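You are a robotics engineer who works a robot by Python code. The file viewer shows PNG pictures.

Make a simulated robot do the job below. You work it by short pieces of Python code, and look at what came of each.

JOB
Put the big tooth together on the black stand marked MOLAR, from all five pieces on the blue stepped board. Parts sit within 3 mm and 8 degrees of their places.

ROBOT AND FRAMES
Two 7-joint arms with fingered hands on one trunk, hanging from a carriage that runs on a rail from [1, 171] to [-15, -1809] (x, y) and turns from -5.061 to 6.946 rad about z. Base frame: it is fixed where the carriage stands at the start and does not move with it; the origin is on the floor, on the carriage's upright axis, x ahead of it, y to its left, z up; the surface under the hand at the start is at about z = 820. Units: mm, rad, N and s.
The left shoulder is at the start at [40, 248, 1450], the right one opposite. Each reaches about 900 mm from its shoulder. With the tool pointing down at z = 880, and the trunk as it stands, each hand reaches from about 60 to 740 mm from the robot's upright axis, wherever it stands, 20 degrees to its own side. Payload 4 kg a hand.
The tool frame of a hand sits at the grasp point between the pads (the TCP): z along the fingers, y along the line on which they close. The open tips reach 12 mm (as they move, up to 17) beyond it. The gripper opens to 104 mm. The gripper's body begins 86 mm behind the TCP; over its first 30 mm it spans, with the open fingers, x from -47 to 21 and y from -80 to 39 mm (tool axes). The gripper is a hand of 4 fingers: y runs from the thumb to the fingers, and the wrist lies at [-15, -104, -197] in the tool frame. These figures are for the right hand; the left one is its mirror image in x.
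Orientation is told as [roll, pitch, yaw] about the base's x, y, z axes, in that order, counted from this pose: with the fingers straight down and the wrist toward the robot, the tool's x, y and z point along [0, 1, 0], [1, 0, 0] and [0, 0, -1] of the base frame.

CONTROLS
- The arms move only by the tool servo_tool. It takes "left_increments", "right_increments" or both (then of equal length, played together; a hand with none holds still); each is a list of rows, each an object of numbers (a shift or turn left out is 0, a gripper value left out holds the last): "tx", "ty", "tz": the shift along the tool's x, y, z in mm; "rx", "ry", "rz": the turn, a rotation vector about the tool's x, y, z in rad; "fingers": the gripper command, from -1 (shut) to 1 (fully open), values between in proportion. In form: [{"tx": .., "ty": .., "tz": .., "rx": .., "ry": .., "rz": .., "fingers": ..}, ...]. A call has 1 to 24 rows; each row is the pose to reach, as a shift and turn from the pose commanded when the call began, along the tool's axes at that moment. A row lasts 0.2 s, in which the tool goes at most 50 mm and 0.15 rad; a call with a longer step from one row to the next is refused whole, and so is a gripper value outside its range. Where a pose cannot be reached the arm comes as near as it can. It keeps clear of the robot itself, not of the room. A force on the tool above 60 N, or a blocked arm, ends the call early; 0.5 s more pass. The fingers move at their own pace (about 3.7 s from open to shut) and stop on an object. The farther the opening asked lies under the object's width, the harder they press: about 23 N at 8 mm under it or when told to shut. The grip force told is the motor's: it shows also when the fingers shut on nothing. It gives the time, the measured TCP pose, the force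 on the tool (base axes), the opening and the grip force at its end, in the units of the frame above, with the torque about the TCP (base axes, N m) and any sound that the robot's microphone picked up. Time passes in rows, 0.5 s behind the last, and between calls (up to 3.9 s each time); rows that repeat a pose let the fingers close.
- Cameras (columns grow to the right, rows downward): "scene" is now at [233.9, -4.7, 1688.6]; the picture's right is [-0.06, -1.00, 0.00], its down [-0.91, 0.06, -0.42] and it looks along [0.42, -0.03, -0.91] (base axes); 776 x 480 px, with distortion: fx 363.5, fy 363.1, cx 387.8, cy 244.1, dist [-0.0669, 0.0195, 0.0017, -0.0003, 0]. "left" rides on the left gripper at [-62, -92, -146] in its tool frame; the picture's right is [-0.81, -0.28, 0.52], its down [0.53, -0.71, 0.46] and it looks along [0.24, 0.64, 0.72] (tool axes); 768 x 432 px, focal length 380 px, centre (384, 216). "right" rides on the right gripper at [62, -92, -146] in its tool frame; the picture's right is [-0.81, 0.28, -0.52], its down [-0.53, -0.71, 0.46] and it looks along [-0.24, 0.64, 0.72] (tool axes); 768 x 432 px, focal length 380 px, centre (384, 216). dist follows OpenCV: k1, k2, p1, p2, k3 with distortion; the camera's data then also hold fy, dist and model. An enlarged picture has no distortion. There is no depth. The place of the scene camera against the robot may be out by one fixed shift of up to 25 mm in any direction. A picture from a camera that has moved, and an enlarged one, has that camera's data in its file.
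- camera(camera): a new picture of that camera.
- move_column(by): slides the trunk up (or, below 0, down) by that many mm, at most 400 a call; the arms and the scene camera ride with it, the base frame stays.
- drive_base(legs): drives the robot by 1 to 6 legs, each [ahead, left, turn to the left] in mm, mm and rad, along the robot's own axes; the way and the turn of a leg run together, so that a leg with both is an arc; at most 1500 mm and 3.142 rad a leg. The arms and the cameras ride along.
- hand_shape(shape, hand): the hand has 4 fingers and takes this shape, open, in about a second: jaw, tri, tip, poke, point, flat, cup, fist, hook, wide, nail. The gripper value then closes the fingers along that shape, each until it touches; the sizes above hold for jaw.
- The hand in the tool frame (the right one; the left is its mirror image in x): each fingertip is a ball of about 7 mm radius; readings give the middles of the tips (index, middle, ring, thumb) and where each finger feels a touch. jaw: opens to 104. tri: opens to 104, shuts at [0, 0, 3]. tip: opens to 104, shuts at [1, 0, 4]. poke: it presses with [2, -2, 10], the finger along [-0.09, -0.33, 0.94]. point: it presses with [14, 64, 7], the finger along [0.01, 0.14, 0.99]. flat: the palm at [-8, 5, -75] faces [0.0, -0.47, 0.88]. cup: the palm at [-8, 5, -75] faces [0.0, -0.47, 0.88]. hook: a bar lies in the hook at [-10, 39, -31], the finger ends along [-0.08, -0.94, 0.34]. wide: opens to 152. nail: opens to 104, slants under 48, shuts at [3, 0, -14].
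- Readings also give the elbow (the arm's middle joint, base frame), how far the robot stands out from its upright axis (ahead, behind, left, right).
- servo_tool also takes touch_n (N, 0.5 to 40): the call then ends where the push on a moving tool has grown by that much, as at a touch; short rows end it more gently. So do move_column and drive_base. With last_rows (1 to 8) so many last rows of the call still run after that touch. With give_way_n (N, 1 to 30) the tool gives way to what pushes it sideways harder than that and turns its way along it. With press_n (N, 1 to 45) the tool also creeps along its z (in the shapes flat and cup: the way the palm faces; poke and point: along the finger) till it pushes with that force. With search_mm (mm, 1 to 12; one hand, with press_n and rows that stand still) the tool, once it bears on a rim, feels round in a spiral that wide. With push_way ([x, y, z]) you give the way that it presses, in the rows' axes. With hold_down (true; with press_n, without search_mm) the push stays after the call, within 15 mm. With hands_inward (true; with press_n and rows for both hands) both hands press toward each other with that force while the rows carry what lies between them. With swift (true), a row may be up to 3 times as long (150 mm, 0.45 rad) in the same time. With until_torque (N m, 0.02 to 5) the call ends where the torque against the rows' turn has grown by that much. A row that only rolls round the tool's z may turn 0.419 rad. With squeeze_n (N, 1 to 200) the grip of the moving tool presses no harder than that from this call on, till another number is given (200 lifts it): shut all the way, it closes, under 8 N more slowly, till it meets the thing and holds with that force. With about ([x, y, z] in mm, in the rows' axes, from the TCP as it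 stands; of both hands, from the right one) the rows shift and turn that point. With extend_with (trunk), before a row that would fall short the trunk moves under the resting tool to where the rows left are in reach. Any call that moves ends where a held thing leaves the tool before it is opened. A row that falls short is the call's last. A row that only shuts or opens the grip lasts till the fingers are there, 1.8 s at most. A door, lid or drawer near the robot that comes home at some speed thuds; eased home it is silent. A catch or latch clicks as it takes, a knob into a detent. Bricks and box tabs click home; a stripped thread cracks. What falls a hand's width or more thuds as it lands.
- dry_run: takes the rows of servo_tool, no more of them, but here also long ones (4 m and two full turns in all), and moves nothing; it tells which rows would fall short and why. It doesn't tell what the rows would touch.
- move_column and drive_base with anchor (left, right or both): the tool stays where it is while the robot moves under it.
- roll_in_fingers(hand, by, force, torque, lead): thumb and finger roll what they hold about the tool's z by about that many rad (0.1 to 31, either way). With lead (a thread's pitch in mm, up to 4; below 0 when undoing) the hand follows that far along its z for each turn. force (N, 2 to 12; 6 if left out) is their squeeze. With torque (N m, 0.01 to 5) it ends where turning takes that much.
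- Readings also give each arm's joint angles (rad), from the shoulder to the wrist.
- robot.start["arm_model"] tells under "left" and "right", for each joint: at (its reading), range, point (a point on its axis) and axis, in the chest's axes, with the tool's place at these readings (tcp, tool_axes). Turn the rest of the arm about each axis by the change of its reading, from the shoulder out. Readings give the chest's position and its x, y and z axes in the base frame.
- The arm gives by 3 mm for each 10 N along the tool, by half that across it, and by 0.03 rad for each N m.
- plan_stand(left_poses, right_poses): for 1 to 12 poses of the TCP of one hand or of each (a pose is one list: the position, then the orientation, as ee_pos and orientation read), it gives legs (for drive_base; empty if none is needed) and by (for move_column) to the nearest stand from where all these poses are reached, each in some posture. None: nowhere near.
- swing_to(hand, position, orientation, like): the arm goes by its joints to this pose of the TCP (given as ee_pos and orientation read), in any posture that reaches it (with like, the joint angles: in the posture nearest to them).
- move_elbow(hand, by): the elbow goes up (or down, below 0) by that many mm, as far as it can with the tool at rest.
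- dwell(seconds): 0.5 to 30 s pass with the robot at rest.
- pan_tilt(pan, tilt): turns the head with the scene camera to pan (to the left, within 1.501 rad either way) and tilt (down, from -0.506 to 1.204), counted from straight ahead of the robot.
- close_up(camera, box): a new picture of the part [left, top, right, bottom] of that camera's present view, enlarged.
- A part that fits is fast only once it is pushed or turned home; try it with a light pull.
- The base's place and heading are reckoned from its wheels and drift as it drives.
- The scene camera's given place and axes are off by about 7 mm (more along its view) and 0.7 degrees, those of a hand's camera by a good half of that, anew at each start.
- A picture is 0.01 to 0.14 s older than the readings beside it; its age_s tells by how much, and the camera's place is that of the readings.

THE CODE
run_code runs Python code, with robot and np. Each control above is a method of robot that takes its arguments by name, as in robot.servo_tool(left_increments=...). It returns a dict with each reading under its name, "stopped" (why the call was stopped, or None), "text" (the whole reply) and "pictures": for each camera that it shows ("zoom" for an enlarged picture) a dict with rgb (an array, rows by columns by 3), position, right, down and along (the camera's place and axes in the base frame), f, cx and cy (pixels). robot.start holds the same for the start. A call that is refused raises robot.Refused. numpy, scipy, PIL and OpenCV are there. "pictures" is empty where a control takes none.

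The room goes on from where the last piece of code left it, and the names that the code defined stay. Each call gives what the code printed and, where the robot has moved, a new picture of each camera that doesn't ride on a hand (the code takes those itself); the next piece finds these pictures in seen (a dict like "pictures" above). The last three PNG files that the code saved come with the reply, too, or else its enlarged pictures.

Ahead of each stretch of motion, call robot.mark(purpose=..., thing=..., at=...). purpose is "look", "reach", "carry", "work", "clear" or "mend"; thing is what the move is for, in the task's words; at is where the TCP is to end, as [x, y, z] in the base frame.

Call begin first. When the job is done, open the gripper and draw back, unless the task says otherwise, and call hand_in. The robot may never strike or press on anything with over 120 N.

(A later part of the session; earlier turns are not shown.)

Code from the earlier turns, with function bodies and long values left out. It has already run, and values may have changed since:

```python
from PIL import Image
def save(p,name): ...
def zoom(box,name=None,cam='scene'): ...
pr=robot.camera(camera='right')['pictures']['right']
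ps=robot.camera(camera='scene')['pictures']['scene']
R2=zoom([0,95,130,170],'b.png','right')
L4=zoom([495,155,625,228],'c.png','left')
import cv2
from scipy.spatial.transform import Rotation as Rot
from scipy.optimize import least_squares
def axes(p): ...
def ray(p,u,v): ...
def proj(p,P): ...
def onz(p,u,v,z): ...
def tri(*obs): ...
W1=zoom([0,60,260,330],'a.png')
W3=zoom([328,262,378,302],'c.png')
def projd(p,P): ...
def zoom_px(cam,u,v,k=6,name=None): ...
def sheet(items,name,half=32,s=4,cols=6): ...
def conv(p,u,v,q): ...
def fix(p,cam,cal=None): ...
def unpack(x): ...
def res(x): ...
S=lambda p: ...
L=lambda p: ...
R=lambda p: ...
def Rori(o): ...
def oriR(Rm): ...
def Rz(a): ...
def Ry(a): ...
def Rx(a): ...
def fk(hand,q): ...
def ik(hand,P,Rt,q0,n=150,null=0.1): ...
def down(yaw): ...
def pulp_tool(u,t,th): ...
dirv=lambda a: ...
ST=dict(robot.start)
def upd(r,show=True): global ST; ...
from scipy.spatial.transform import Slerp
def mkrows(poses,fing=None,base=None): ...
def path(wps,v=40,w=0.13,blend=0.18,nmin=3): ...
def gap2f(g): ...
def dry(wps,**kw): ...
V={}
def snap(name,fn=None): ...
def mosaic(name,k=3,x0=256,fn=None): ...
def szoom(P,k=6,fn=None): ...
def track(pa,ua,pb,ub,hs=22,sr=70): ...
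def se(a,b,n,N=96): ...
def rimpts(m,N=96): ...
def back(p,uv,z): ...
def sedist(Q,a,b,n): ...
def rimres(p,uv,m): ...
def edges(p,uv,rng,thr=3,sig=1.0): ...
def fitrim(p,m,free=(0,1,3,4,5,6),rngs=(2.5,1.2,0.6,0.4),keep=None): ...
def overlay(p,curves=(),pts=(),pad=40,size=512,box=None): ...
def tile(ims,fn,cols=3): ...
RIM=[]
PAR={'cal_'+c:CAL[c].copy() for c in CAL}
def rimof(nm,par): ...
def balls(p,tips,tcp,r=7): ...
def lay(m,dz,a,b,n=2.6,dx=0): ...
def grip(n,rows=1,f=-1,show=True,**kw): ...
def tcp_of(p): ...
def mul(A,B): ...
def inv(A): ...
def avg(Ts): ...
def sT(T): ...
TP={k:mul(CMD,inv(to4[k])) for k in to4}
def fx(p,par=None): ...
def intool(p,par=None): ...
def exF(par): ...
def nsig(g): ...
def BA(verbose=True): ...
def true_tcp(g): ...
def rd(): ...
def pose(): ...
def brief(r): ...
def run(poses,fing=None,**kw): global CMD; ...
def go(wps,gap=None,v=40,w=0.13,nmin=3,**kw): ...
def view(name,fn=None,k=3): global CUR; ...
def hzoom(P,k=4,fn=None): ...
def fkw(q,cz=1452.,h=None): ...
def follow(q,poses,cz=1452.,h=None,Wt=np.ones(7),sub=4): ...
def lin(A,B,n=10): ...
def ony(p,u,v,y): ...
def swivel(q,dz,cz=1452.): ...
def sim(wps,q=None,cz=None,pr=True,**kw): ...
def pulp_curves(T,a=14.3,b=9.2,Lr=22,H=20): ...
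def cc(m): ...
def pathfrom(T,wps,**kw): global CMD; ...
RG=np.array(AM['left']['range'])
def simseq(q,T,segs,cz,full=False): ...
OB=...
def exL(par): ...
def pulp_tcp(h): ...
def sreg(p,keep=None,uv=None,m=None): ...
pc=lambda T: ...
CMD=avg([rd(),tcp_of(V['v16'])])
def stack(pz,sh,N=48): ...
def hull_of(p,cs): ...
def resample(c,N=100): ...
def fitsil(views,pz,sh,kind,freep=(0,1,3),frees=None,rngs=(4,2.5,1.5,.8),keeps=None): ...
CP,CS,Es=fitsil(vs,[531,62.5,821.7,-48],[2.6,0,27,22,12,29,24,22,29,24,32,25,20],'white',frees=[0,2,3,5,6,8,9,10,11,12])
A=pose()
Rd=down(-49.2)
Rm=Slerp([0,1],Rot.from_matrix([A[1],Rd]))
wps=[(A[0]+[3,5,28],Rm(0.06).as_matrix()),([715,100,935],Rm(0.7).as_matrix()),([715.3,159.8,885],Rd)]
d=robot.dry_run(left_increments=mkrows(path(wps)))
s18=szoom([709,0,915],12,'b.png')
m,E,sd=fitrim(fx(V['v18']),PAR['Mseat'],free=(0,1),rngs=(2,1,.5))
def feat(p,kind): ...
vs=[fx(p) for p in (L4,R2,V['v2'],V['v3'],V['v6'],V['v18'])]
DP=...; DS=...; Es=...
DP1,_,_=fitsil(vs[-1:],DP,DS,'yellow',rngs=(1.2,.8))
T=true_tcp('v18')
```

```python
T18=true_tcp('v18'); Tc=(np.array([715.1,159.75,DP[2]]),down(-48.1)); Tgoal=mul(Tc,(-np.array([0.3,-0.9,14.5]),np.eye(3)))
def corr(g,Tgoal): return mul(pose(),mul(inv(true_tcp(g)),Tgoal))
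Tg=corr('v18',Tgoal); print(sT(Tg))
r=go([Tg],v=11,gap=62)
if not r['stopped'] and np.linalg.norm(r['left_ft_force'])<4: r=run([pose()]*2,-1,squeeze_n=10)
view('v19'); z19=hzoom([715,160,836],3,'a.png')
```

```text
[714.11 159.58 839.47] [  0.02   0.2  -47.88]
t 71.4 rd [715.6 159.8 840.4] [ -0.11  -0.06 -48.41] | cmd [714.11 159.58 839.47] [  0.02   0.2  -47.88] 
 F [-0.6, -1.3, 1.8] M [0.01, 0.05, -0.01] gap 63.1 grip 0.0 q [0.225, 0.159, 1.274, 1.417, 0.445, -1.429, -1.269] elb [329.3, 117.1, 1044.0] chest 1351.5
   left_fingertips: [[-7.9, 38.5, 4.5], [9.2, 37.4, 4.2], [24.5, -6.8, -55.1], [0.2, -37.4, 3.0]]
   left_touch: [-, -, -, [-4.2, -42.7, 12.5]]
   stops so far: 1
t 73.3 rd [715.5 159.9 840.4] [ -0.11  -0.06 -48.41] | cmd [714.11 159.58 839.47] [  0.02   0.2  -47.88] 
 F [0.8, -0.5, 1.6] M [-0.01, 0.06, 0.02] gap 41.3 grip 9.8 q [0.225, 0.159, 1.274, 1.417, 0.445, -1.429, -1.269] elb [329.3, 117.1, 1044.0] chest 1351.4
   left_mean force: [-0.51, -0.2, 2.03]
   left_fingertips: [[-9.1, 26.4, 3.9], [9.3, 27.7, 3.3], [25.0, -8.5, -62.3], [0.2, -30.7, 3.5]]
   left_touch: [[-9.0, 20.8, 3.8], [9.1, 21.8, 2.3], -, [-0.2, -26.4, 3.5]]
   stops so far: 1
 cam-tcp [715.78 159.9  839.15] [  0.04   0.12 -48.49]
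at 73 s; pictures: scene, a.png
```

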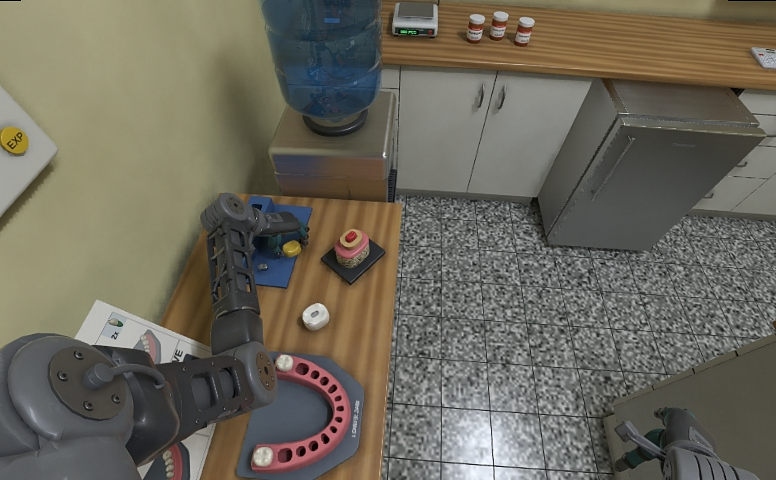

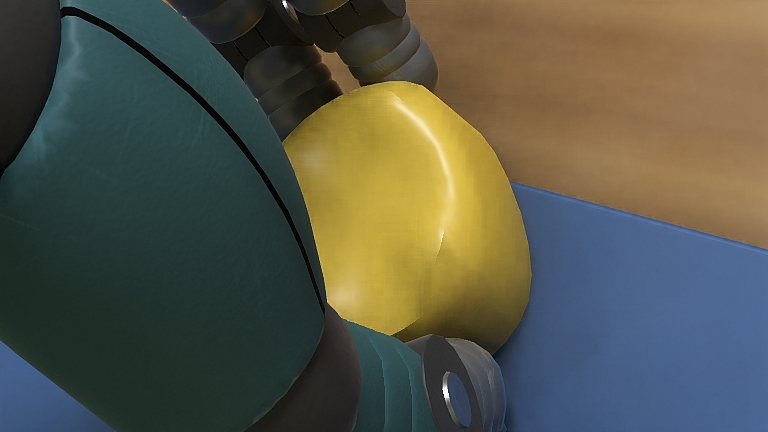

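```python
robot.mark(purpose='carry',thing='yellow dentine cap, over the pulp',at=[709,-0.4,921.5])
A=pose(); wps=[(A[0]+[0,-2,45],None),([712,105,945],down(-42)),([708.5,35,955],down(-38.1))]
sim(wps,v=32); d=robot.dry_run(left_increments=mkrows(path(wps,v=32))); print(d['text'][:40])
if 'every row' in d['text']: r=go(wps,v=32)
view('v20','a.png'); s20=szoom([709,15,925],6,'b.png'); s20['g']='s20'
```

```text
rows 9 elbow y [114. 112. 105.  92.  78.  63.  47.  36.  31.] 
 q2 [ 0.15  0.15  0.14  0.1   0.07  0.03 -0.01 -0.04 -0.06] 
 end [ 0.37 -0.06  1.05  1.82  0.14 -1.52 -0.85] [ 306.75   30.69 1053.07]
every row is in reach
left fingertips at
t 75.6 rd [709.3  35.9 954.9] [ -0.06  -0.34 -38.67] | cmd [708.5  35.  955. ] [  0.    0.  -38.1] 
 F [0.4, -0.4, -0.4] M [-0.05, -0.01, -0.05] gap 40.2 grip 10.5 q [0.316, -0.024, 1.018, 1.82, 0.192, -1.517, -0.81] elb [307.4, 48.2, 1047.7] chest 1350.4
   left_fingertips: [[-9.1, 26.4, 3.9], [8.9, 27.6, 3.3], [25.2, -5.0, -65.1], [-1.2, -29.4, 3.4]]
   left_touch: [[-8.8, 21.3, 4.4], [7.9, 22.1, 2.5], -, [-1.7, -24.2, 3.9]]
   stops so far: 1
 cam-tcp [709.93  34.72 954.6 ] [ -0.    -0.37 -38.57]
at 76 s; pictures: scene, a.png, b.png
```

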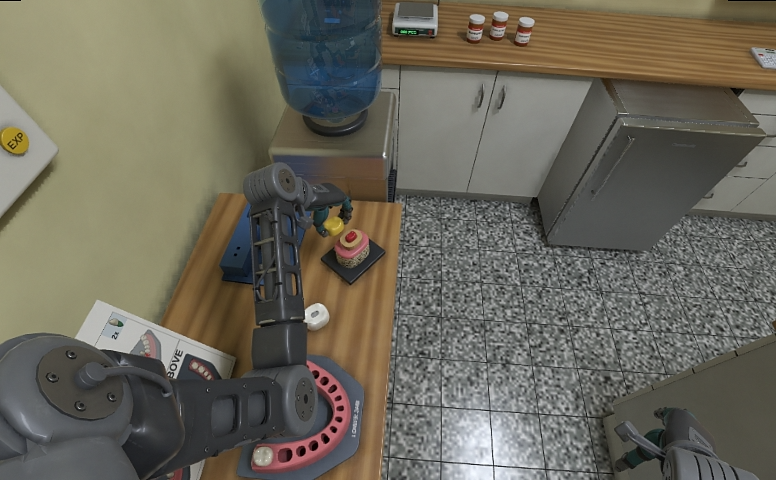

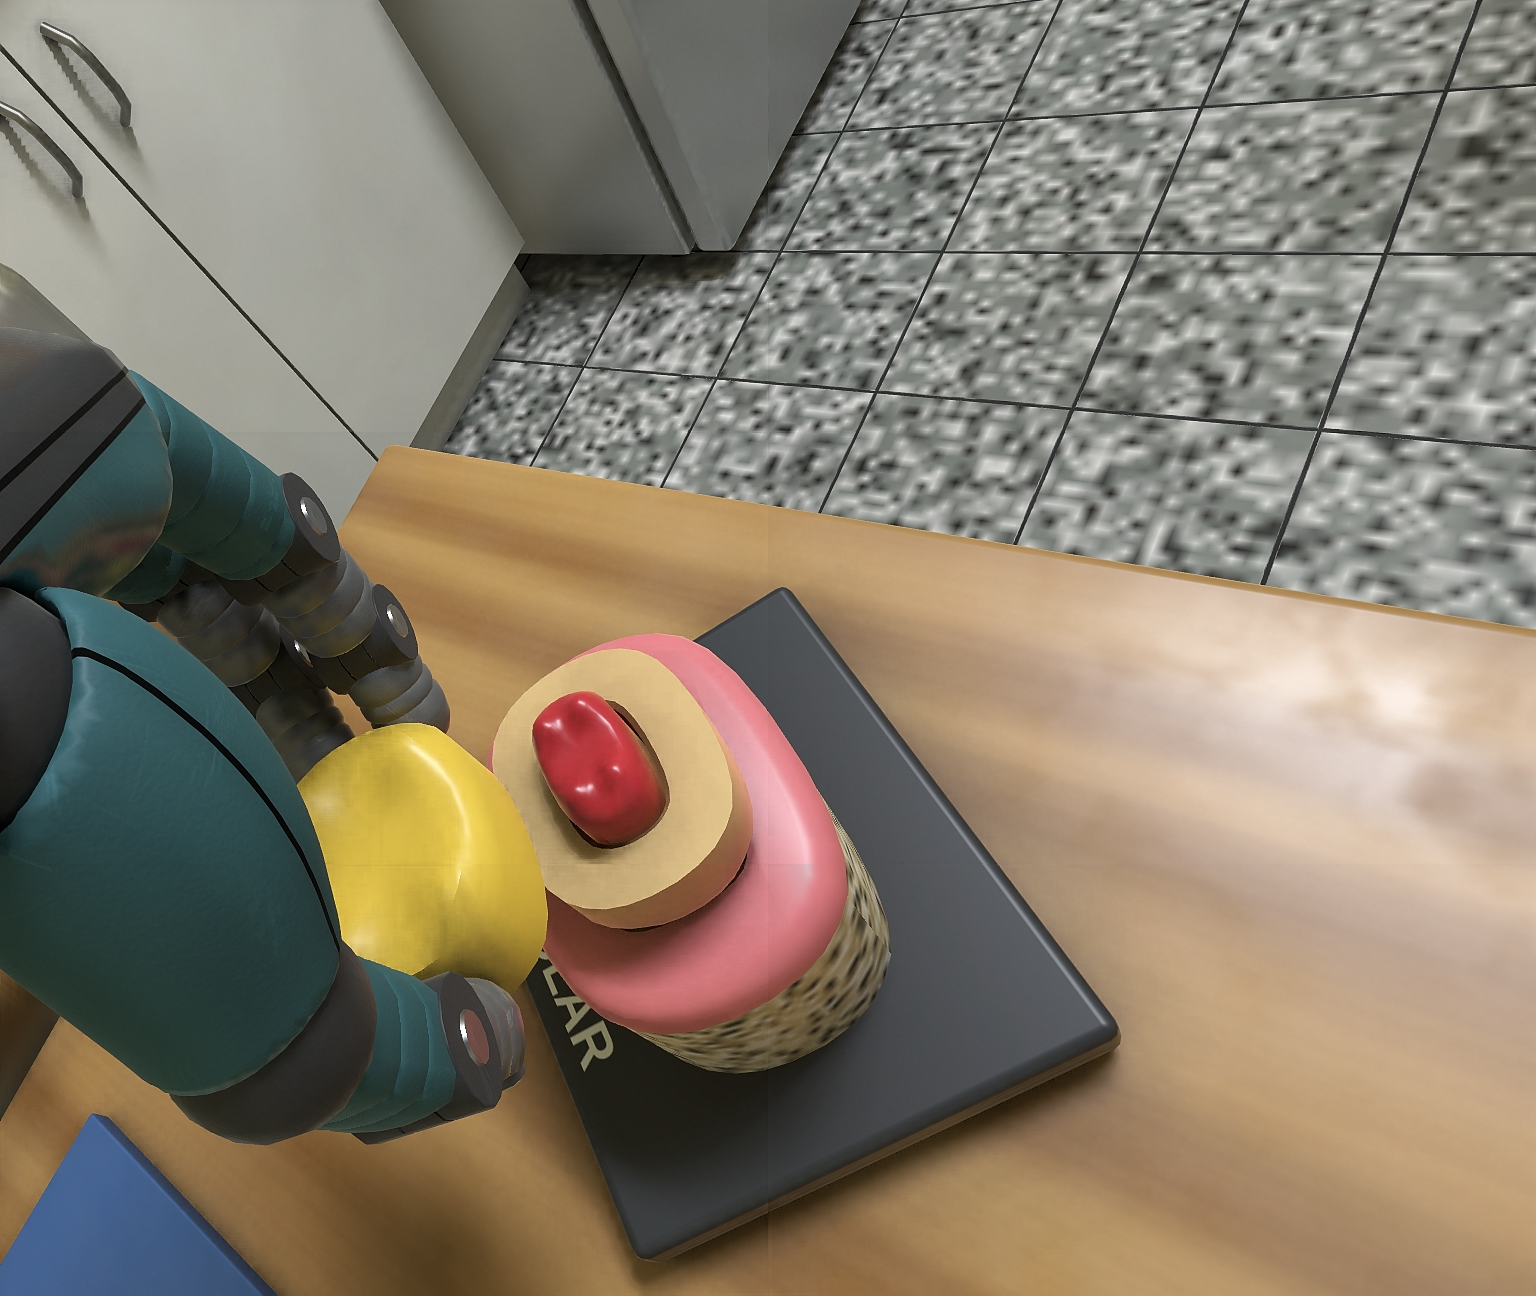

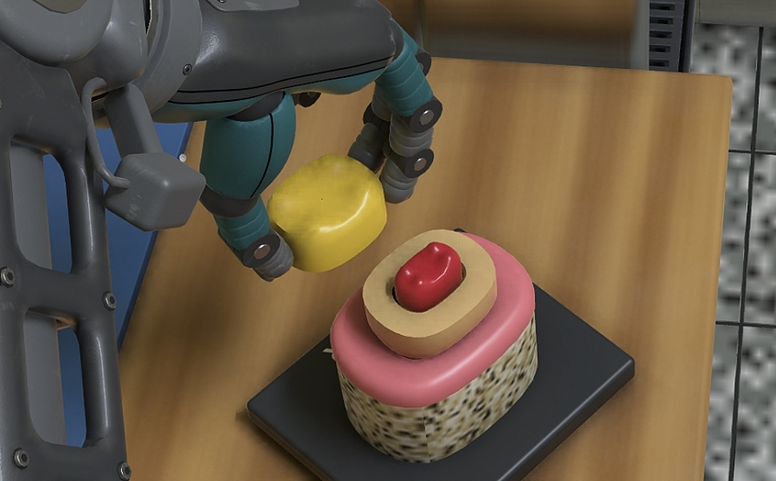

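```python
TP['v20']=avg([rd(),tcp_of(V['v20'])])
m,E,sd=fitrim(fx(V['v20']),PAR['Mseat'],free=(0,1,2,3),rngs=(2,1,.5),keep=lambda E:~((E[:,0]<768+555)&(E[:,1]>760))); print(m,len(E),sd); RIM.append(('seat','left',V['v20'],E))
for n,(u,v),s in [('B1',(92,1113),.4),('K1',(645,1254),1),('K3',(1118,1033),1),('TC',(386,445),1)]: OB.append((n,'left',V['v20'],u+768,v,s))
BA(False); print(PAR['n_v20'])
T20=true_tcp('v20'); q=fx(V['v20']); c=T20[0]+T20[1]@[0.3,-0.9,14.5]
kp=lambda E:((E[:,1]<775)|(E[:,0]>768+470))&((E[:,1]<965)|(E[:,0]>768+520))
HP,_,Es=fitsil([q],[*c,-38.5],DS,'rgb',rngs=(1.5,1,.6),keeps=[kp]); print('cap in tool',T20[1].T@(HP[:3]-T20[0]),'seat in tool',T20[1].T@(PAR['Mseat'][:3]-T20[0]),sT(T20))
qs=sreg(s20,uv=(429,284))
HS,_,Es2=fitsil([qs],HP,DS,'rgb',rngs=(1.5,1,.6)); print('scene-hand',HS-HP)
tile([overlay(q,stack(HP,DS)+[rimpts(PAR['Mseat'])],Es,size=760,pad=15),overlay(qs,stack(HP,DS)+[rimpts(PAR['Mseat'])],Es2,size=760,pad=15)],'a.png')
```

```text
[709.31   0.12 906.38 -38.1   26.89  22.03   2.6 ] 73 0.11596461983408039
cost 112.51992613050474 1788
Mroot [515.17 215.66 878.67  27.59  26.88  22.03   2.59] [0.42 0.39 0.72]
Mseat [709.17  -0.36 907.04 -38.3   26.88  22.03   2.59] [0.48 0.41 0.72]
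Mstand [709.63  -0.62 887.56 -38.13  10.82  15.27   2.77  13.47] [0.52 0.45 0.76]
XB2 [606.76 152.02 825.64] [0.41 0.34 0.77]
XH1 [684.07 282.52 869.99] [0.5  0.44 0.69]
XK1 [692.26  80.85 832.74] [0.63 0.46 0.99]
XT1 [627.62 255.98 869.83] [0.47 0.39 0.7 ]
cal_left [-0.41  0.68  0.57] [-0.3  -0.21  0.12]
pre [ 0.19 -0.16] 0.027391004429390454
[-0.03 -0.21 -0.21  0.    0.   -0.  ]
fit [708.78  35.84 940.56 -40.59] [ 2.65  0.   22.6  18.2  10.   23.1  18.47 16.   22.87 18.39 18.83 21.36 16.91] mad 0.039
cap in tool [ 0.28 -1.35 14.5 ] seat in tool [-27.69  21.32  48.24] [709.58  34.87 955.07] [ -0.09  -0.43 -38.67]
sreg [4.8  1.51 0.   0.31] 93 0.096
fit [709.28  36.52 940.56 -39.6 ] [ 2.65  0.   22.6  18.2  10.   23.1  18.47 16.   22.87 18.39 18.83 21.36 16.91] mad 0.051
scene-hand [0.5  0.68 0.   0.99]
at 76 s; pictures: a.png
```

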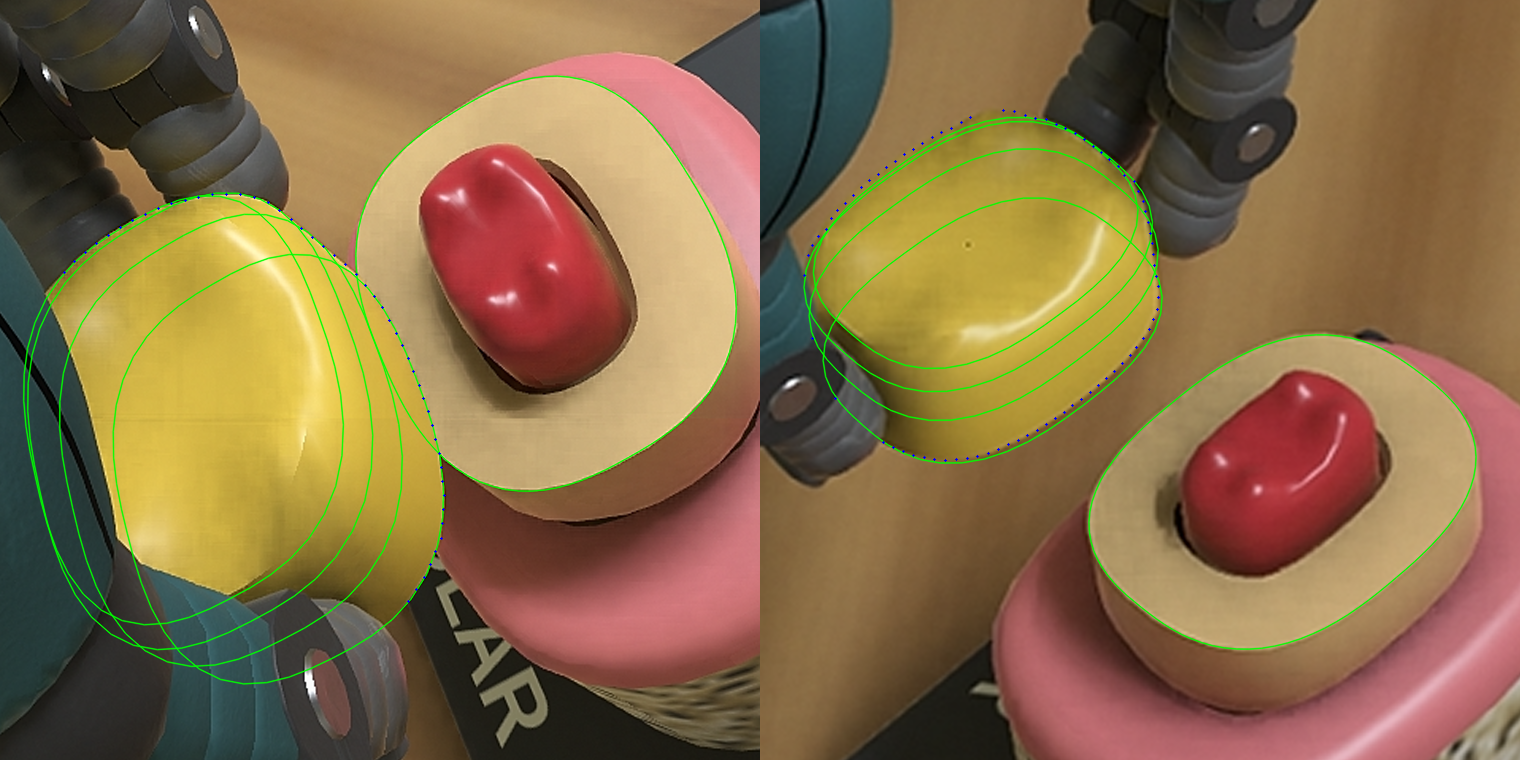

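```python
CMD=avg([T20,(T20[0],CMD[1]),T20])
P=T20[0]+[0.15,-36.55,0]; Rn=down(-37.1)
r=go([([P[0],P[1],945],Rn),([P[0],P[1],939],None)],v=16)
if not r['stopped'] and np.linalg.norm(r['left_ft_force'])<3:
    r=go([([P[0],P[1],917],None)],v=2.5,touch_n=5)
view('v21'); z21=hzoom([709,0,915],3,'a.png'); s21=szoom([709,0,920],10,'b.png'); s21['g']='s21'
```

```text
t 76.9 rd [707.6  -1.  941.7] [  0.23   0.06 -36.96] | cmd [709.73  -1.68 939.  ] [  0.    0.  -37.1] 
 F [0.0, 0.6, 0.2] M [-0.01, -0.02, 0.03] gap 40.2 grip 10.0 q [0.22, 0.009, 0.852, 1.796, 0.211, -1.419, -0.621] elb [296.9, 74.6, 1039.0] chest 1348.6
   left_fingertips: [[-8.5, 26.0, 4.6], [8.9, 27.6, 3.3], [24.8, -4.1, -65.7], [-1.9, -29.9, 3.3]]
   left_touch: [[-8.9, 22.0, 3.8], [9.0, 21.8, 2.6], -, [-2.0, -23.7, 2.1]]
   stops so far: 1
t 79.3 rd [710.1  -1.9 919.8] [  0.34  -0.17 -37.01] | cmd [709.73  -1.68 917.  ] [  0.    0.  -37.1] 
 F [-0.3, 0.7, 4.5] M [-0.07, -0.03, -0.02] gap 40.5 grip 9.9 q [0.005, 0.216, 0.651, 1.749, 0.405, -1.272, -0.37] elb [299.9, 160.7, 1040.2] chest 1348.9
   left_fingertips: [[-8.5, 26.0, 4.6], [8.9, 27.6, 3.3], [24.8, -4.1, -65.7], [-1.6, -29.5, 3.1]]
   left_touch: [[-9.3, 20.1, 3.6], [9.0, 20.9, 3.1], -, [-1.2, -25.3, 3.0]]
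   stops so far: 1
 cam-tcp [711.68  -2.47 919.97] [  0.35  -0.18 -37.09]
at 79 s; pictures: scene, a.png, b.png
```

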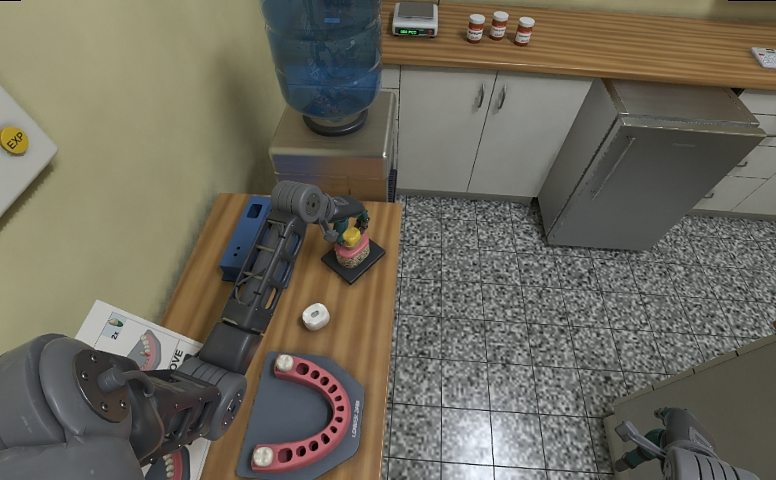

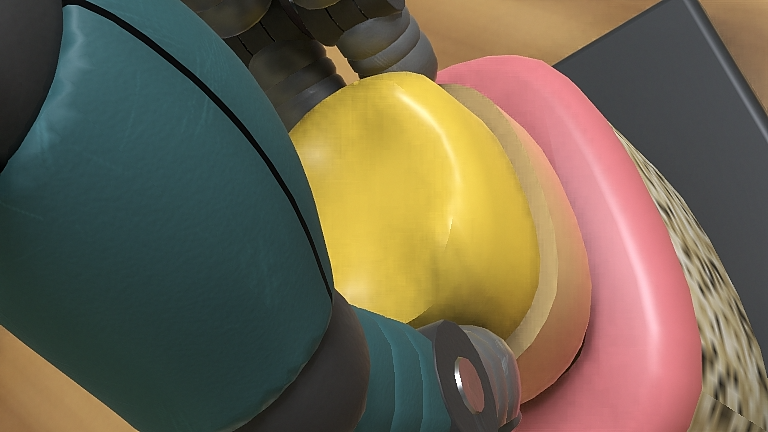

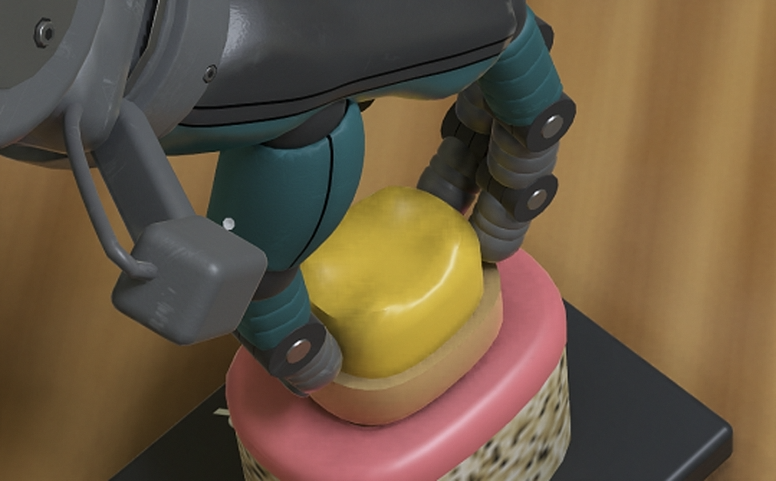

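```python
def drift(q,T,cz,lim=0.24):
    q=np.array(q,float)
    for k in range(200):
        if q[1]>=lim-0.003: break
        p,Rm,pts,axs=fk('left',q); J=np.r_[np.cross(axs,p-pts).T/300,axs.T]; n=np.linalg.svd(J)[2][-1]
        q=follow(q+n*np.clip((lim-q[1])/n[1],-.03,.03),[T],cz,sub=1)[0]
    return q
def simseq2(q,T,segs,cz):
    for nm,wps in segs:
        ps_=pathfrom(T,wps); qs=[]
        for Tt in ps_: q=drift(follow(q,[Tt],cz)[0],Tt,cz); qs.append(q)
        E=np.array([fkw(x,cz)[2][3] for x in qs]); Q=np.array(qs); T=ps_[-1]
        print(f'{nm:8s} n={len(qs)} maxy={E[:,1].max():.0f} minz={E[:,2].min():.0f} mg={np.minimum(Q-RG[:,0],RG[:,1]-Q).min():.2f}',q,E[-1].round())
    return q,T
for ya,yb in((-49,-38.3),(41,51.7)):
    print('crown yaw',ya)
    simseq2(ST['left_joint angles'],pose(),[('up',[([709,0,960],None),([531,63,900],down(ya))]),('crown',[([531,63,842],None)]),('st',[([533,62,890],None),([640,45,962],down((ya+yb)/2)),([700,35,968],down(yb))]),('place',[([709,0,930],None)]),('fill',[([709,0,970],None),([655,219,890],down(10)),([655,219,840],None)]),('st',[([655,219,900],None),([709,0,975],down(51.4))])],1350)
```

```text
crown yaw -49
up       n=9 maxy=331 minz=1038 mg=0.31 [-0.73  0.24  0.59  2.2   0.74 -1.02 -0.33] [ 170.  331. 1101.]
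crown    n=4 maxy=331 minz=1096 mg=0.33 [-0.71  0.24  0.51  2.05  0.72 -0.87 -0.38] [ 172.  325. 1096.]
st       n=8 maxy=332 minz=1089 mg=0.36 [-0.29  0.57  0.58  1.88  0.72 -1.21 -0.08] [ 331.  287. 1090.]
place    n=4 maxy=284 minz=1081 mg=0.65 [-0.2   0.55  0.45  1.77  0.63 -1.13 -0.06] [ 340.  263. 1081.]
fill     n=11 maxy=295 minz=1064 mg=0.55 [-0.52  0.24  0.74  1.82  0.2  -0.98  0.54] [ 207.  293. 1070.]
st       n=10 maxy=302 minz=1039 mg=0.16 [ 0.24  0.24  0.33  1.7  -0.52 -1.85  1.22] [ 350.  102. 1053.]
crown yaw 41
up       n=14 maxy=267 minz=1038 mg=0.27 [-0.47  0.24  0.2   2.21 -0.35 -1.74  1.46] [ 209.  267. 1056.]
crown    n=4 maxy=269 minz=1056 mg=0.29 [-0.47  0.24  0.15  2.06 -0.37 -1.6   1.55] [ 206.  268. 1056.]
st       n=8 maxy=269 minz=1048 mg=0.10 [ 0.08  0.43  0.26  1.77 -0.27 -1.9   1.38] [ 362.  176. 1062.]
place    n=4 maxy=172 minz=1061 mg=0.12 [ 0.16  0.39  0.18  1.62 -0.31 -1.82  1.45] [ 366.  149. 1061.]
fill     n=11 maxy=354 minz=1062 mg=0.12 [-0.67  0.41  0.63  1.82  0.23 -0.93  0.79] [ 229.  344. 1108.]
st       n=10 maxy=355 minz=1065 mg=0.08 [ 0.18  0.44  0.18  1.7  -0.27 -1.92  1.41] [ 381.  154. 1070.]
at 79 s; pictures: none, as the robot has not moved
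```

```python
f=robot.camera(camera='scene')['pictures']['scene']; K=np.array([[f['f'],0,f['cx']],[0,f['fy'],f['cy']],[0,0,1]])
uv=cv2.undistortPoints(np.array([[[95.,301.]]]),K,np.array(f['dist']),P=K)[0,0]; f['g']='sx'
c,e=tri((fx(W1),322,432),(fx(f),*uv)); print('sheet top',c,e)
if c[2]<1030:
    robot.mark(purpose='work',thing='yellow dentine cap, pressed home',at=[709.7,-1.7,919])
    A=pose(); r=run([(A[0]-[0,0,1.5],A[1])])
    robot.mark(purpose='clear',thing='yellow dentine cap',at=[709.7,-1.7,955])
    r=run([(A[0]+[0,0,2.5],A[1])]*2,[None,gap2f(62)])
    robot.mark(purpose='reach',thing='white enamel crown',at=[531,62.6,842])
    wps=[([709.7,-1.7,956],None),([660,15,958],down(-40)),([531,62.8,898],down(-49.2))]
    d=robot.dry_run(left_increments=mkrows(path(wps,v=32))); print(d['text'][:40])
    if 'every row' in d['text'] and r['left_finger_gap']>55: r=go(wps,v=32,gap=78)
    view('v22','a.png'); s22=szoom([709,0,915],12,'b.png'); s22['g']='s22'
```

```text
sheet top [ 421.35  359.71 1105.52] [0.77 0.77]
at 79 s; pictures: none, as the robot has not moved
```

```python
c1=zoom([60,270,290,430],'a.png'); c1['g']='sx'
ps['g']='s0'
def und(f,u,v):
    K=np.array([[f['f'],0,f['cx']],[0,f['fy'],f['cy']],[0,0,1]]); return cv2.undistortPoints(np.array([[[float(u),float(v)]]]),K,np.array(f['dist']),P=K)[0,0]
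print('top',tri((fx(ps),*und(ps,165,304)),(fx(f),*und(f,95,301))))
b,e=tri((fx(ps),*und(ps,286.5,329)),(fx(f),*und(f,236,357))); print('bottom',b,e)
for z in (825,b[2]): print(onz(fx(ps),*und(ps,286.5,329),z),onz(fx(ps),*und(ps,279,479),z))
Image.fromarray(ps['rgb'][280:,60:320]).resize((1040,800),Image.LANCZOS).save('b.png')
```

```text
top (array([ 419.74,  356.23, 1109.23]), array([0.71, 0.71]))
bottom [420.87 212.18 862.8 ] [1.07 1.07]
[427.61 222.69 825.  ] [114.88 223.6  825.  ]
[419.89 212.61 862.8 ] [120.73 213.48 862.8 ]
at 79 s; pictures: a.png, b.png
```

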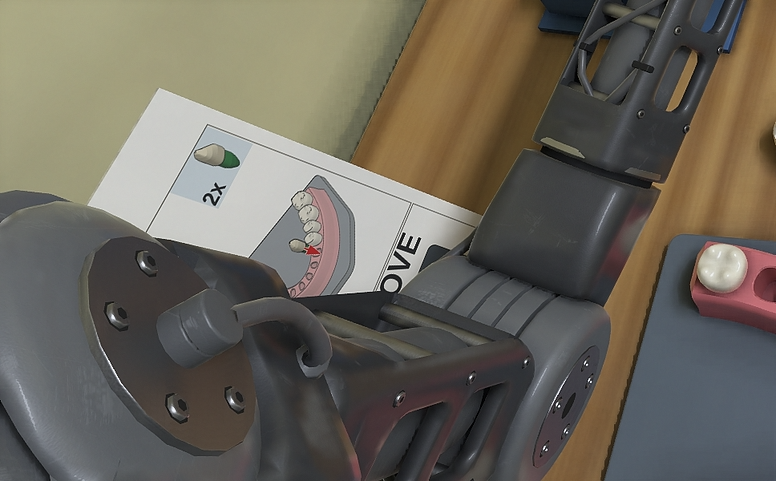

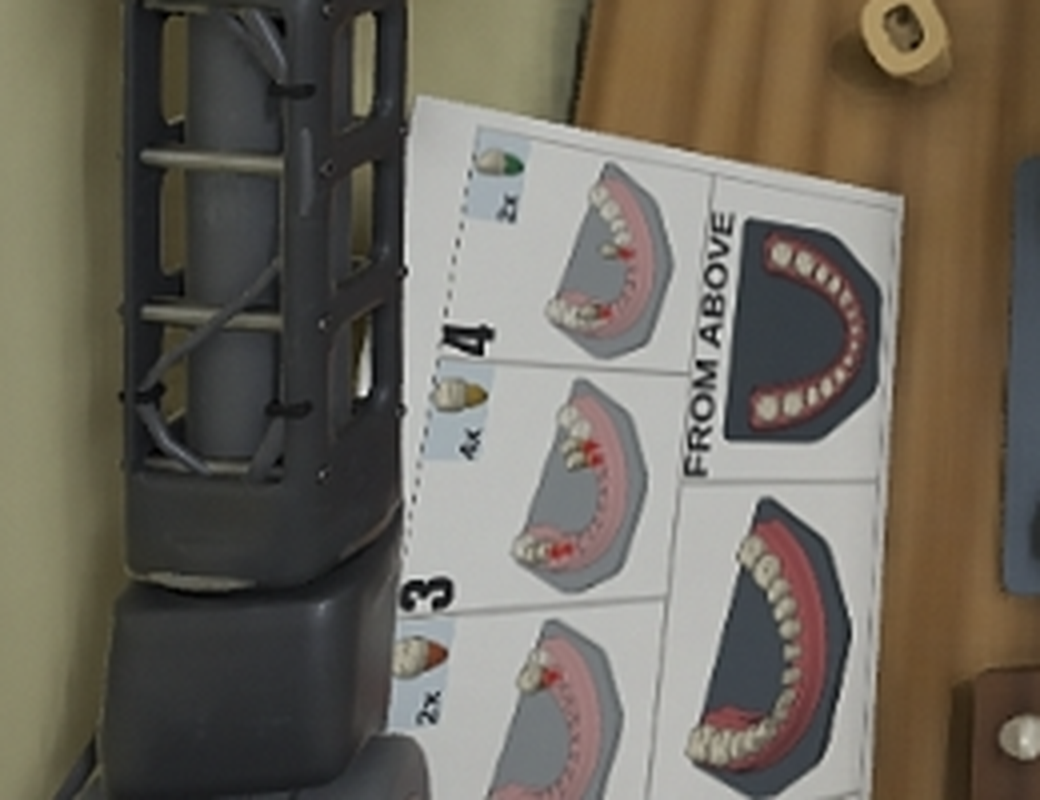

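```python
def card_d(P):
    a=np.array([212,835.]);b=np.array([356,1108.]); v=P[1:]-a; t=np.clip(v@(b-a)/((b-a)@(b-a)),0,1); return np.hypot(np.linalg.norm(v-t*(b-a)),max(0,P[0]-428))
def clear(q,cz,off):
    pts=fkw(q,cz)[2]+off; E,W=pts[3],pts[5]; return min(card_d(E+(W-E)*s) for s in (0,.25,.5,.75,1)),E[1]
def simseq3(q,T,segs,cz,off=np.zeros(3),lim=0.24):
    for nm,wps in segs:
        ps_=pathfrom(T,wps); qs=[]
        for Tt in ps_: Tt=(Tt[0]-off,Tt[1]); q=drift(follow(q,[Tt],cz)[0],Tt,cz,lim); qs.append(q)
        C=np.array([clear(x,cz,off) for x in qs]); Q=np.array(qs); T=ps_[-1]
        print(f'{nm:6s} card={C[:,0].min():.0f} maxy={C[:,1].max():.0f} mg={np.minimum(Q-RG[:,0],RG[:,1]-Q).min():.2f}',q,(fkw(q,cz)[2][3]+off).round(),f'e={np.linalg.norm(fkw(q,cz)[0]+off-T[0]):.1f}')
    return q,T
ya,yb=-49,-38.3
segs=[('up',[([709,0,960],None),([531,63,900],down(ya))]),('crown',[([531,63,842],None)]),('st',[([533,62,890],None),([640,45,962],down((ya+yb)/2)),([700,35,968],down(yb))]),('place',[([709,0,930],None)]),('fill',[([709,0,970],None),([655,219,890],down(10)),([655,219,840],None)]),('st',[([655,219,900],None),([709,0,975],down(51.4))])]
for cz,dy in[(1450,0),(1500,0),(1350,-120),(1430,-100)]:
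    print('==',cz,dy); off=np.array([0,dy,0.])
    q=follow(ST['left_joint angles'],lin(fkw(ST['left_joint angles'],cz),(pose()[0]-off,pose()[1])),cz)[-1]
    simseq3(q,pose(),segs,cz,off)
```

```text
== 1450 0
up     card=88 maxy=318 mg=0.48 [-0.68  0.24  0.46  1.93  0.73 -0.78 -0.43] [ 177.  318. 1189.] e=0.0
crown  card=87 maxy=316 mg=0.49 [-0.61  0.24  0.39  1.73  0.76 -0.65 -0.52] [ 188.  304. 1178.] e=0.0
st     card=86 maxy=313 mg=0.50 [-0.26  0.46  0.5   1.67  0.65 -1.   -0.21] [ 309.  264. 1169.] e=0.0
place  card=114 maxy=259 mg=0.84 [-0.15  0.43  0.4   1.53  0.59 -0.92 -0.21] [ 322.  232. 1160.] e=0.0
fill   card=93 maxy=281 mg=0.64 [-0.43  0.24  0.65  1.5   0.11 -0.72  0.57] [ 222.  270. 1157.] e=0.0
st     card=92 maxy=282 mg=0.36 [ 0.17  0.24  0.29  1.5  -0.46 -1.64  1.4 ] [ 336.  117. 1146.] e=0.0
== 1500 0
up     card=125 maxy=306 mg=0.53 [-0.62  0.24  0.4   1.76  0.76 -0.67 -0.51] [ 185.  306. 1229.] e=0.0
crown  card=120 maxy=303 mg=0.54 [-0.54  0.26  0.33  1.54  0.84 -0.53 -0.63] [ 203.  291. 1219.] e=0.0
st     card=121 maxy=300 mg=0.56 [-0.23  0.42  0.47  1.53  0.65 -0.89 -0.29] [ 306.  249. 1211.] e=0.0
place  card=151 maxy=244 mg=0.80 [-0.1   0.4   0.38  1.37  0.59 -0.81 -0.3 ] [ 321.  215. 1204.] e=0.0
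fill   card=111 maxy=266 mg=0.64 [-0.35  0.24  0.62  1.29  0.07 -0.58  0.58] [ 238.  252. 1200.] e=0.0
st     card=114 maxy=267 mg=0.48 [ 0.17  0.24  0.26  1.36 -0.46 -1.53  1.49] [ 335.  117. 1196.] e=0.0
== 1350 -120
up     card=110 maxy=255 mg=0.20 [-0.95  0.24  0.83  2.11  1.14 -0.92 -0.63] [ 141.  255. 1153.] e=0.0
crown  card=111 maxy=253 mg=0.21 [-0.89  0.24  0.73  1.96  1.12 -0.82 -0.73] [ 147.  243. 1137.] e=0.0
st     card=103 maxy=257 mg=0.22 [-0.64  0.65  0.84  1.83  1.03 -1.07 -0.25] [ 300.  242. 1140.] e=0.0
place  card=117 maxy=239 mg=0.53 [-0.54  0.66  0.68  1.75  0.95 -0.99 -0.21] [ 316.  224. 1128.] e=0.0
fill   card=106 maxy=236 mg=0.48 [-0.61  0.27  0.96  1.66  0.49 -0.86  0.25] [ 201.  202. 1090.] e=0.0
st     card=110 maxy=211 mg=0.22 [ 0.02  0.32  0.55  1.84 -0.35 -1.78  1.11] [ 328.   57. 1048.] e=0.0
== 1430 -100
up     card=141 maxy=254 mg=0.31 [-0.84  0.24  0.66  1.92  1.06 -0.79 -0.7 ] [ 154.  254. 1205.] e=0.0
crown  card=141 maxy=252 mg=0.32 [-0.76  0.24  0.59  1.74  1.09 -0.69 -0.83] [ 166.  238. 1188.] e=0.0
st     card=136 maxy=251 mg=0.34 [-0.49  0.54  0.69  1.69  0.91 -0.97 -0.35] [ 294.  225. 1182.] e=0.0
place  card=153 maxy=221 mg=0.68 [-0.38  0.53  0.57  1.58  0.84 -0.9  -0.33] [ 308.  199. 1169.] e=0.0
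fill   card=116 maxy=213 mg=0.62 [-0.49  0.25  0.87  1.44  0.4  -0.69  0.22] [ 215.  190. 1148.] e=0.0
st     card=120 maxy=199 mg=0.41 [ 0.02  0.24  0.51  1.68 -0.42 -1.6   1.21] [ 309.   59. 1119.] e=0.0
at 79 s; pictures: none, as the robot has not moved
```

```python
robot.mark(purpose='work',thing='yellow dentine cap, pressed home',at=[709.7,-1.7,919])
A=pose(); r=run([(A[0]-[0,0,1.5],A[1])])
robot.mark(purpose='clear',thing='yellow dentine cap',at=[709.7,-1.7,955])
r=run([(A[0]+[0,0,2.5],A[1])]*2,[None,gap2f(70)])
if r['left_finger_gap']>60:
    robot.mark(purpose='reach',thing='white enamel crown',at=[531,62.6,842])
    r=upd(robot.move_column(by=160,anchor='left'),False); brief(r); CMD=avg([CMD,rd()])
    wps=[([709.7,-1.7,958],None),([660,15,960],down(-40)),([531,62.8,898],down(-49.2))]
    simseq3(ST['left_joint angles'],pose(),[('up',wps)],ST['chest position'][2])
    d=robot.dry_run(left_increments=mkrows(path(wps,v=32))); print(d['text'][:40])
    if 'every row' in d['text'] and ST['chest position'][2]>1495: r=go(wps,v=32,gap=78)
    view('v22','a.png'); s22=szoom([709,0,915],12,'b.png'); s22['g']='s22'
```

```text
t 79.6 rd [710.1  -1.9 919.7] [  0.4   -0.4  -37.13] | cmd [709.73  -1.68 915.5 ] [  0.    0.  -37.1] 
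 F [0.0, -0.5, 4.5] M [-0.05, -0.03, -0.01] gap 40.5 grip 10.2 q [0.003, 0.216, 0.651, 1.749, 0.405, -1.271, -0.37] elb [299.9, 160.7, 1040.2] chest 1348.8
   left_fingertips: [[-8.5, 26.0, 4.6], [8.9, 27.6, 3.3], [24.8, -4.1, -65.7], [-2.1, -29.7, 2.9]]
   left_touch: [[-8.6, 20.4, 3.7], [8.4, 20.9, 3.1], -, [-3.0, -25.1, 3.0]]
   stops so far: 1
t 80.9 rd [708.6  -1.9 920.2] [  0.11   0.   -37.13] | cmd [709.73  -1.68 919.5 ] [  0.    0.  -37.1] 
 F [-0.4, 0.2, -0.2] M [0.01, 0.0, -0.02] gap 70.9 grip 0.1 q [0.003, 0.216, 0.651, 1.752, 0.403, -1.278, -0.368] elb [299.9, 160.7, 1040.2] chest 1348.8
   left_fingertips: [[-9.3, 43.1, 3.9], [9.4, 41.8, 4.2], [24.9, -7.1, -56.0], [-0.4, -42.8, 3.4]]
   stops so far: 1
t 83.8 rd [709.9  -1.1 919.2] [  0.11   0.   -37.13] | cmd [709.73  -1.68 919.5 ] [  0.    0.  -37.1] 
 F [-0.1, -0.1, -0.5] M [-0.01, 0.0, 0.01] gap 70.9 grip 0.1 q [0.026, 0.19, 0.616, 1.297, 0.461, -0.848, -0.552] elb [297.7, 150.8, 1196.2] chest 1509.8
   left_fingertips: [[-9.0, 41.9, 4.2], [9.4, 41.8, 4.2], [24.9, -7.1, -56.0], [-0.4, -42.8, 3.4]]
   stops so far: 1
up     card=131 maxy=302 mg=0.55 [-0.6   0.24  0.39  1.72  0.77 -0.65 -0.54] [ 188.  302. 1237.] e=0.0
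every row is in reach
left fingertips at
t 86.2 rd [530.3  63.3 897.3] [ -0.17   0.06 -49.22] | cmd [531.   62.8 898. ] [  0.    0.  -49.2] 
 F [-0.5, -0.3, -0.2] M [0.02, 0.03, 0.0] gap 78.3 grip 0.1 q [-0.6, 0.234, 0.398, 1.712, 0.771, -0.648, -0.552] elb [189.9, 301.7, 1237.5] chest 1509.8
   left_fingertips: [[-9.4, 45.9, 4.5], [9.1, 45.7, 4.1], [24.9, -7.1, -56.0], [0.0, -46.9, 3.7]]
   stops so far: 1
 cam-tcp [530.71  61.82 896.07] [ -0.1    0.14 -49.23]
at 86 s; pictures: scene, a.png, b.png
```

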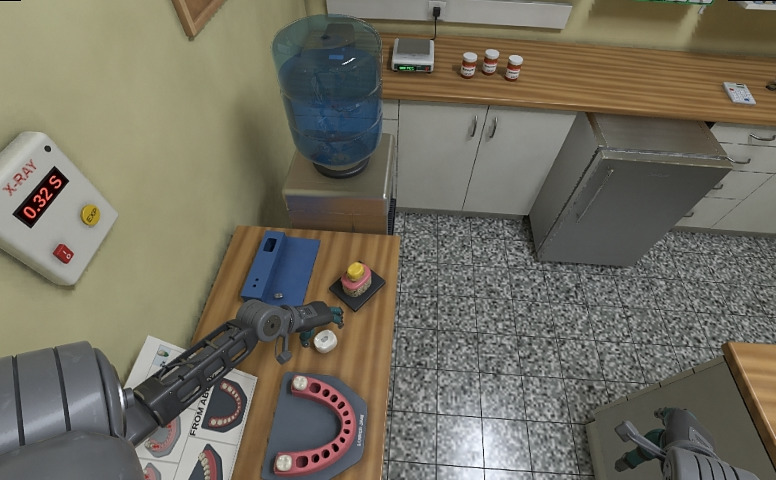

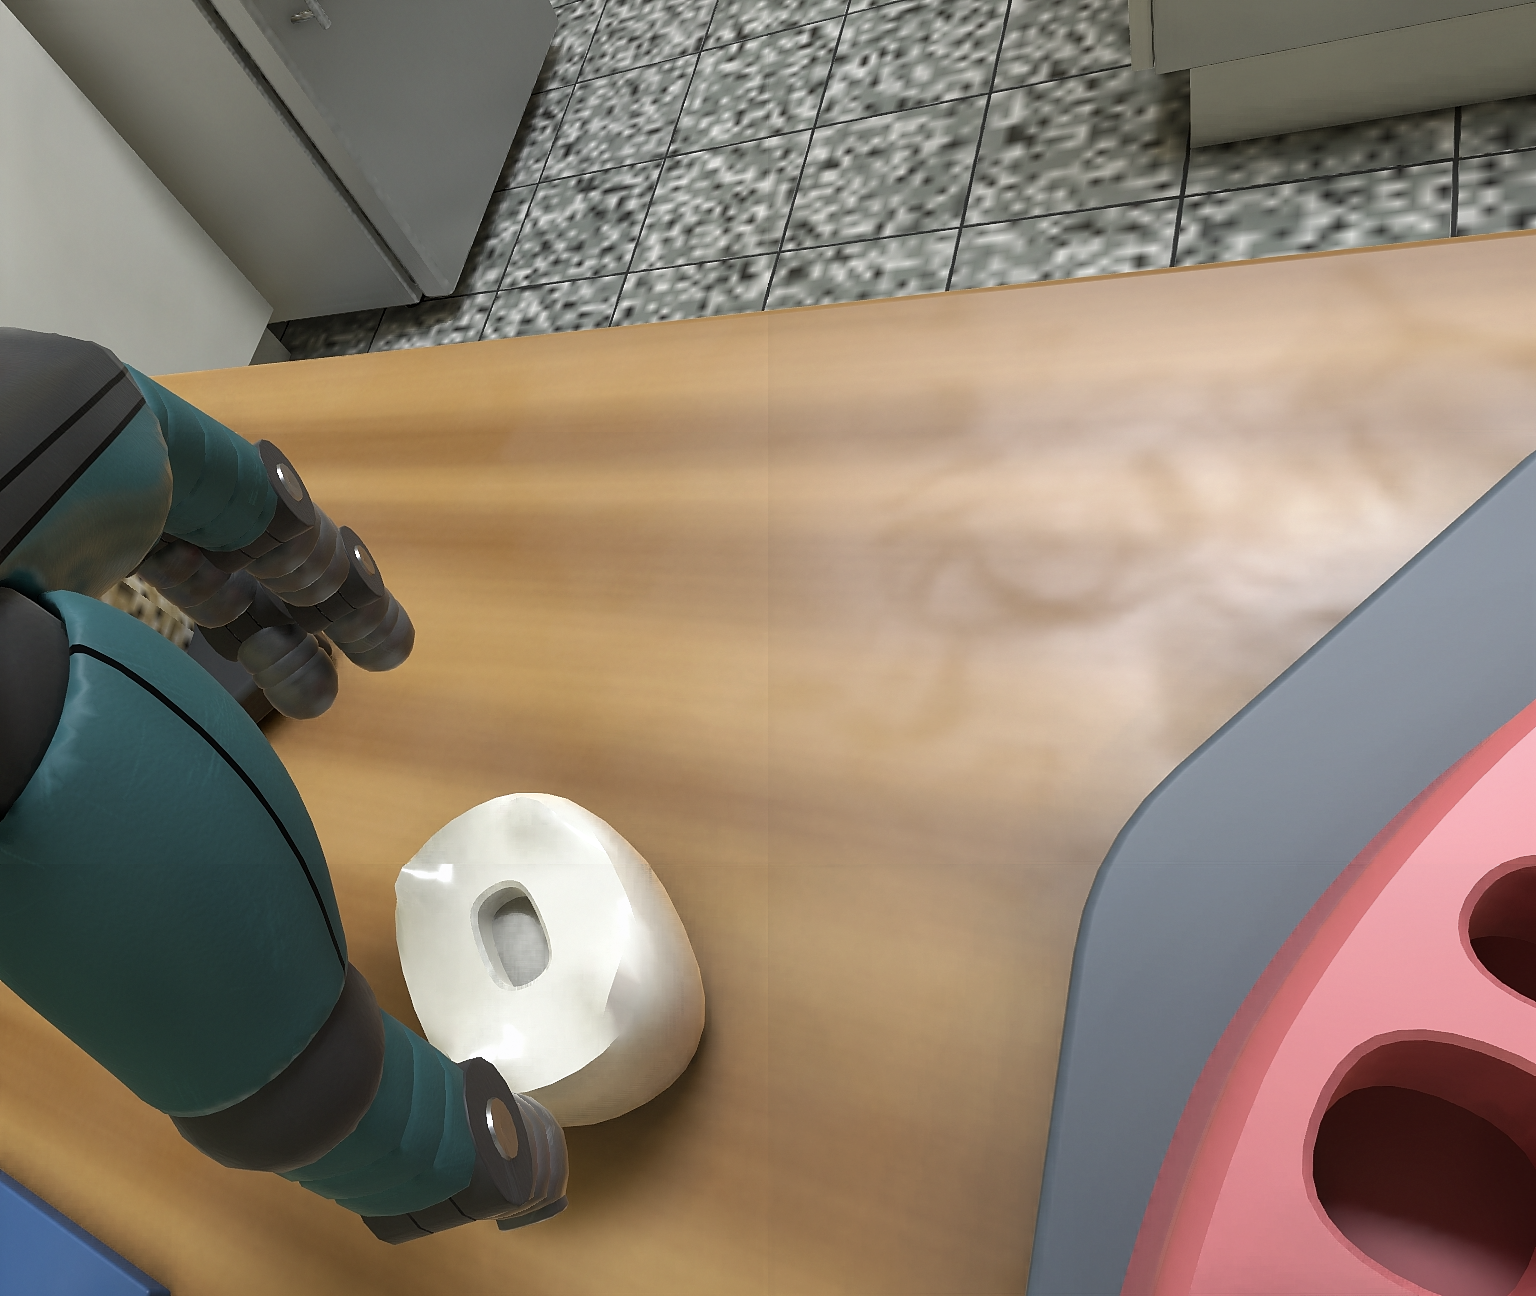

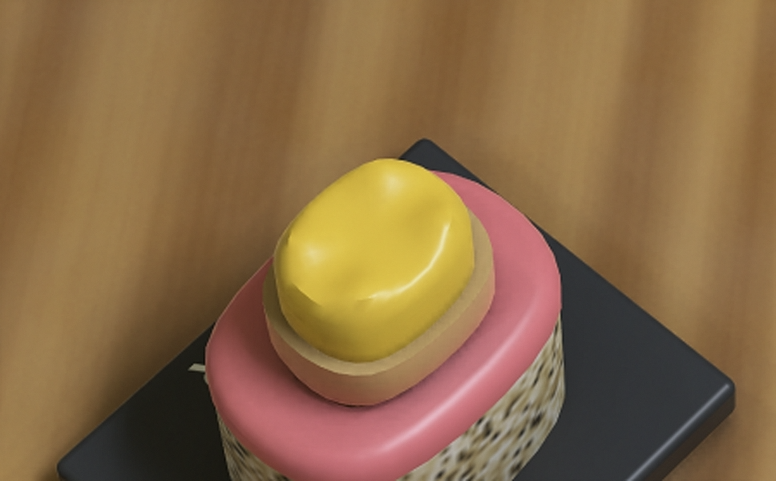

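```python
TP['v22']=avg([pose(),rd(),tcp_of(V['v22'])])
z22=hzoom([531,62.6,842],3.5,'b.png')
PAR['Mhole']=np.array([531,62.6,854.2,-49.2,10.37,6.95,2.83]); ims=[]
for cam,p in (('scene',W3),('left',V['v1']),('left',z22)):
    m,E,sd=fitrim(fx(p),PAR['Mhole'],rngs=(.8,.4,.25) ); print(m,len(E),sd); RIM.append(('hole',cam,p,E)); ims.append(overlay(fx(p),[rimpts(m)],[E],pad=10))
BA(False); print(PAR['n_v22'])
vs=[fx(p) for p in (W3,V['v1'],V['v3'],V['v6'],pr,V['v22'])]
CP,CS,Es=fitsil(vs,[531,62.6,PAR['XB2'][2]-4,-49.2],[2.6,0,27,22.3,6,29,24.5,13,30,25.5,24,29.5,25,32,26,21],'white',frees=[0,2,3,5,6,8,9,11,12,13,14,15],rngs=(2.5,1.5,.8),keeps=[None]*5+[lambda E:~((E[:,0]<768+570)&(E[:,1]>1050))])
ims+=[overlay(vs[i],stack(CP,CS),[Es[i]],pad=15) for i in (0,3,5)]; tile(ims,'a.png')
T22=true_tcp('v22'); print(sT(T22),'crown base in tool',T22[1].T@(CP[:3]-T22[0]),'hole',T22[1].T@(PAR['Mhole'][:3]-T22[0]))
```

```text
[531.23  62.95 854.2  -49.07  10.38   6.95   2.82] 86 0.06334377647563097
[531.33  63.06 854.2  -49.17  10.37   6.94   2.8 ] 94 0.04737210199212022
[530.44  63.7  854.2  -49.15  10.13   6.97   2.8 ] 86 0.06537023924515245
cost 122.23731922230259 2060
Mhole [531.57  63.03 853.11 -49.22  10.33   6.98   2.82] [0.39 0.33 0.88]
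Mroot [515.26 215.74 878.5   27.6   26.89  22.04   2.59] [0.38 0.35 0.71]
Mseat [709.2   -0.38 906.96 -38.29  26.89  22.03   2.59] [0.47 0.41 0.71]
Mstand [709.72  -0.67 887.36 -38.14  10.83  15.28   2.77  13.47] [0.52 0.44 0.74]
XB2 [606.83 152.07 825.56] [0.39 0.32 0.77]
XH1 [684.15 282.57 869.96] [0.48 0.43 0.69]
XK1 [692.34  80.87 832.6 ] [0.63 0.45 0.98]
XT1 [627.71 256.03 869.78] [0.45 0.38 0.69]
cal_left [-0.35  0.7   0.58] [-0.28 -0.23  0.12]
pre [ 0.14 -0.12] 0.020920816214373684
[-0.14 -0.3  -0.28  0.   -0.   -0.  ]
fit [531.35  63.02 821.56 -49.48] [ 2.56  0.   27.   22.3   6.   29.25 25.36 13.   29.37 25.6  24.   29.35 25.15 31.18 27.76 23.58] mad 0.127
[530.78  62.32 897.69] [ -0.09  -0.03 -49.23] crown base in tool [ 1.01 -0.19 76.13] hole [ 1.13 -0.05 44.57]
at 86 s; pictures: b.png, a.png
```

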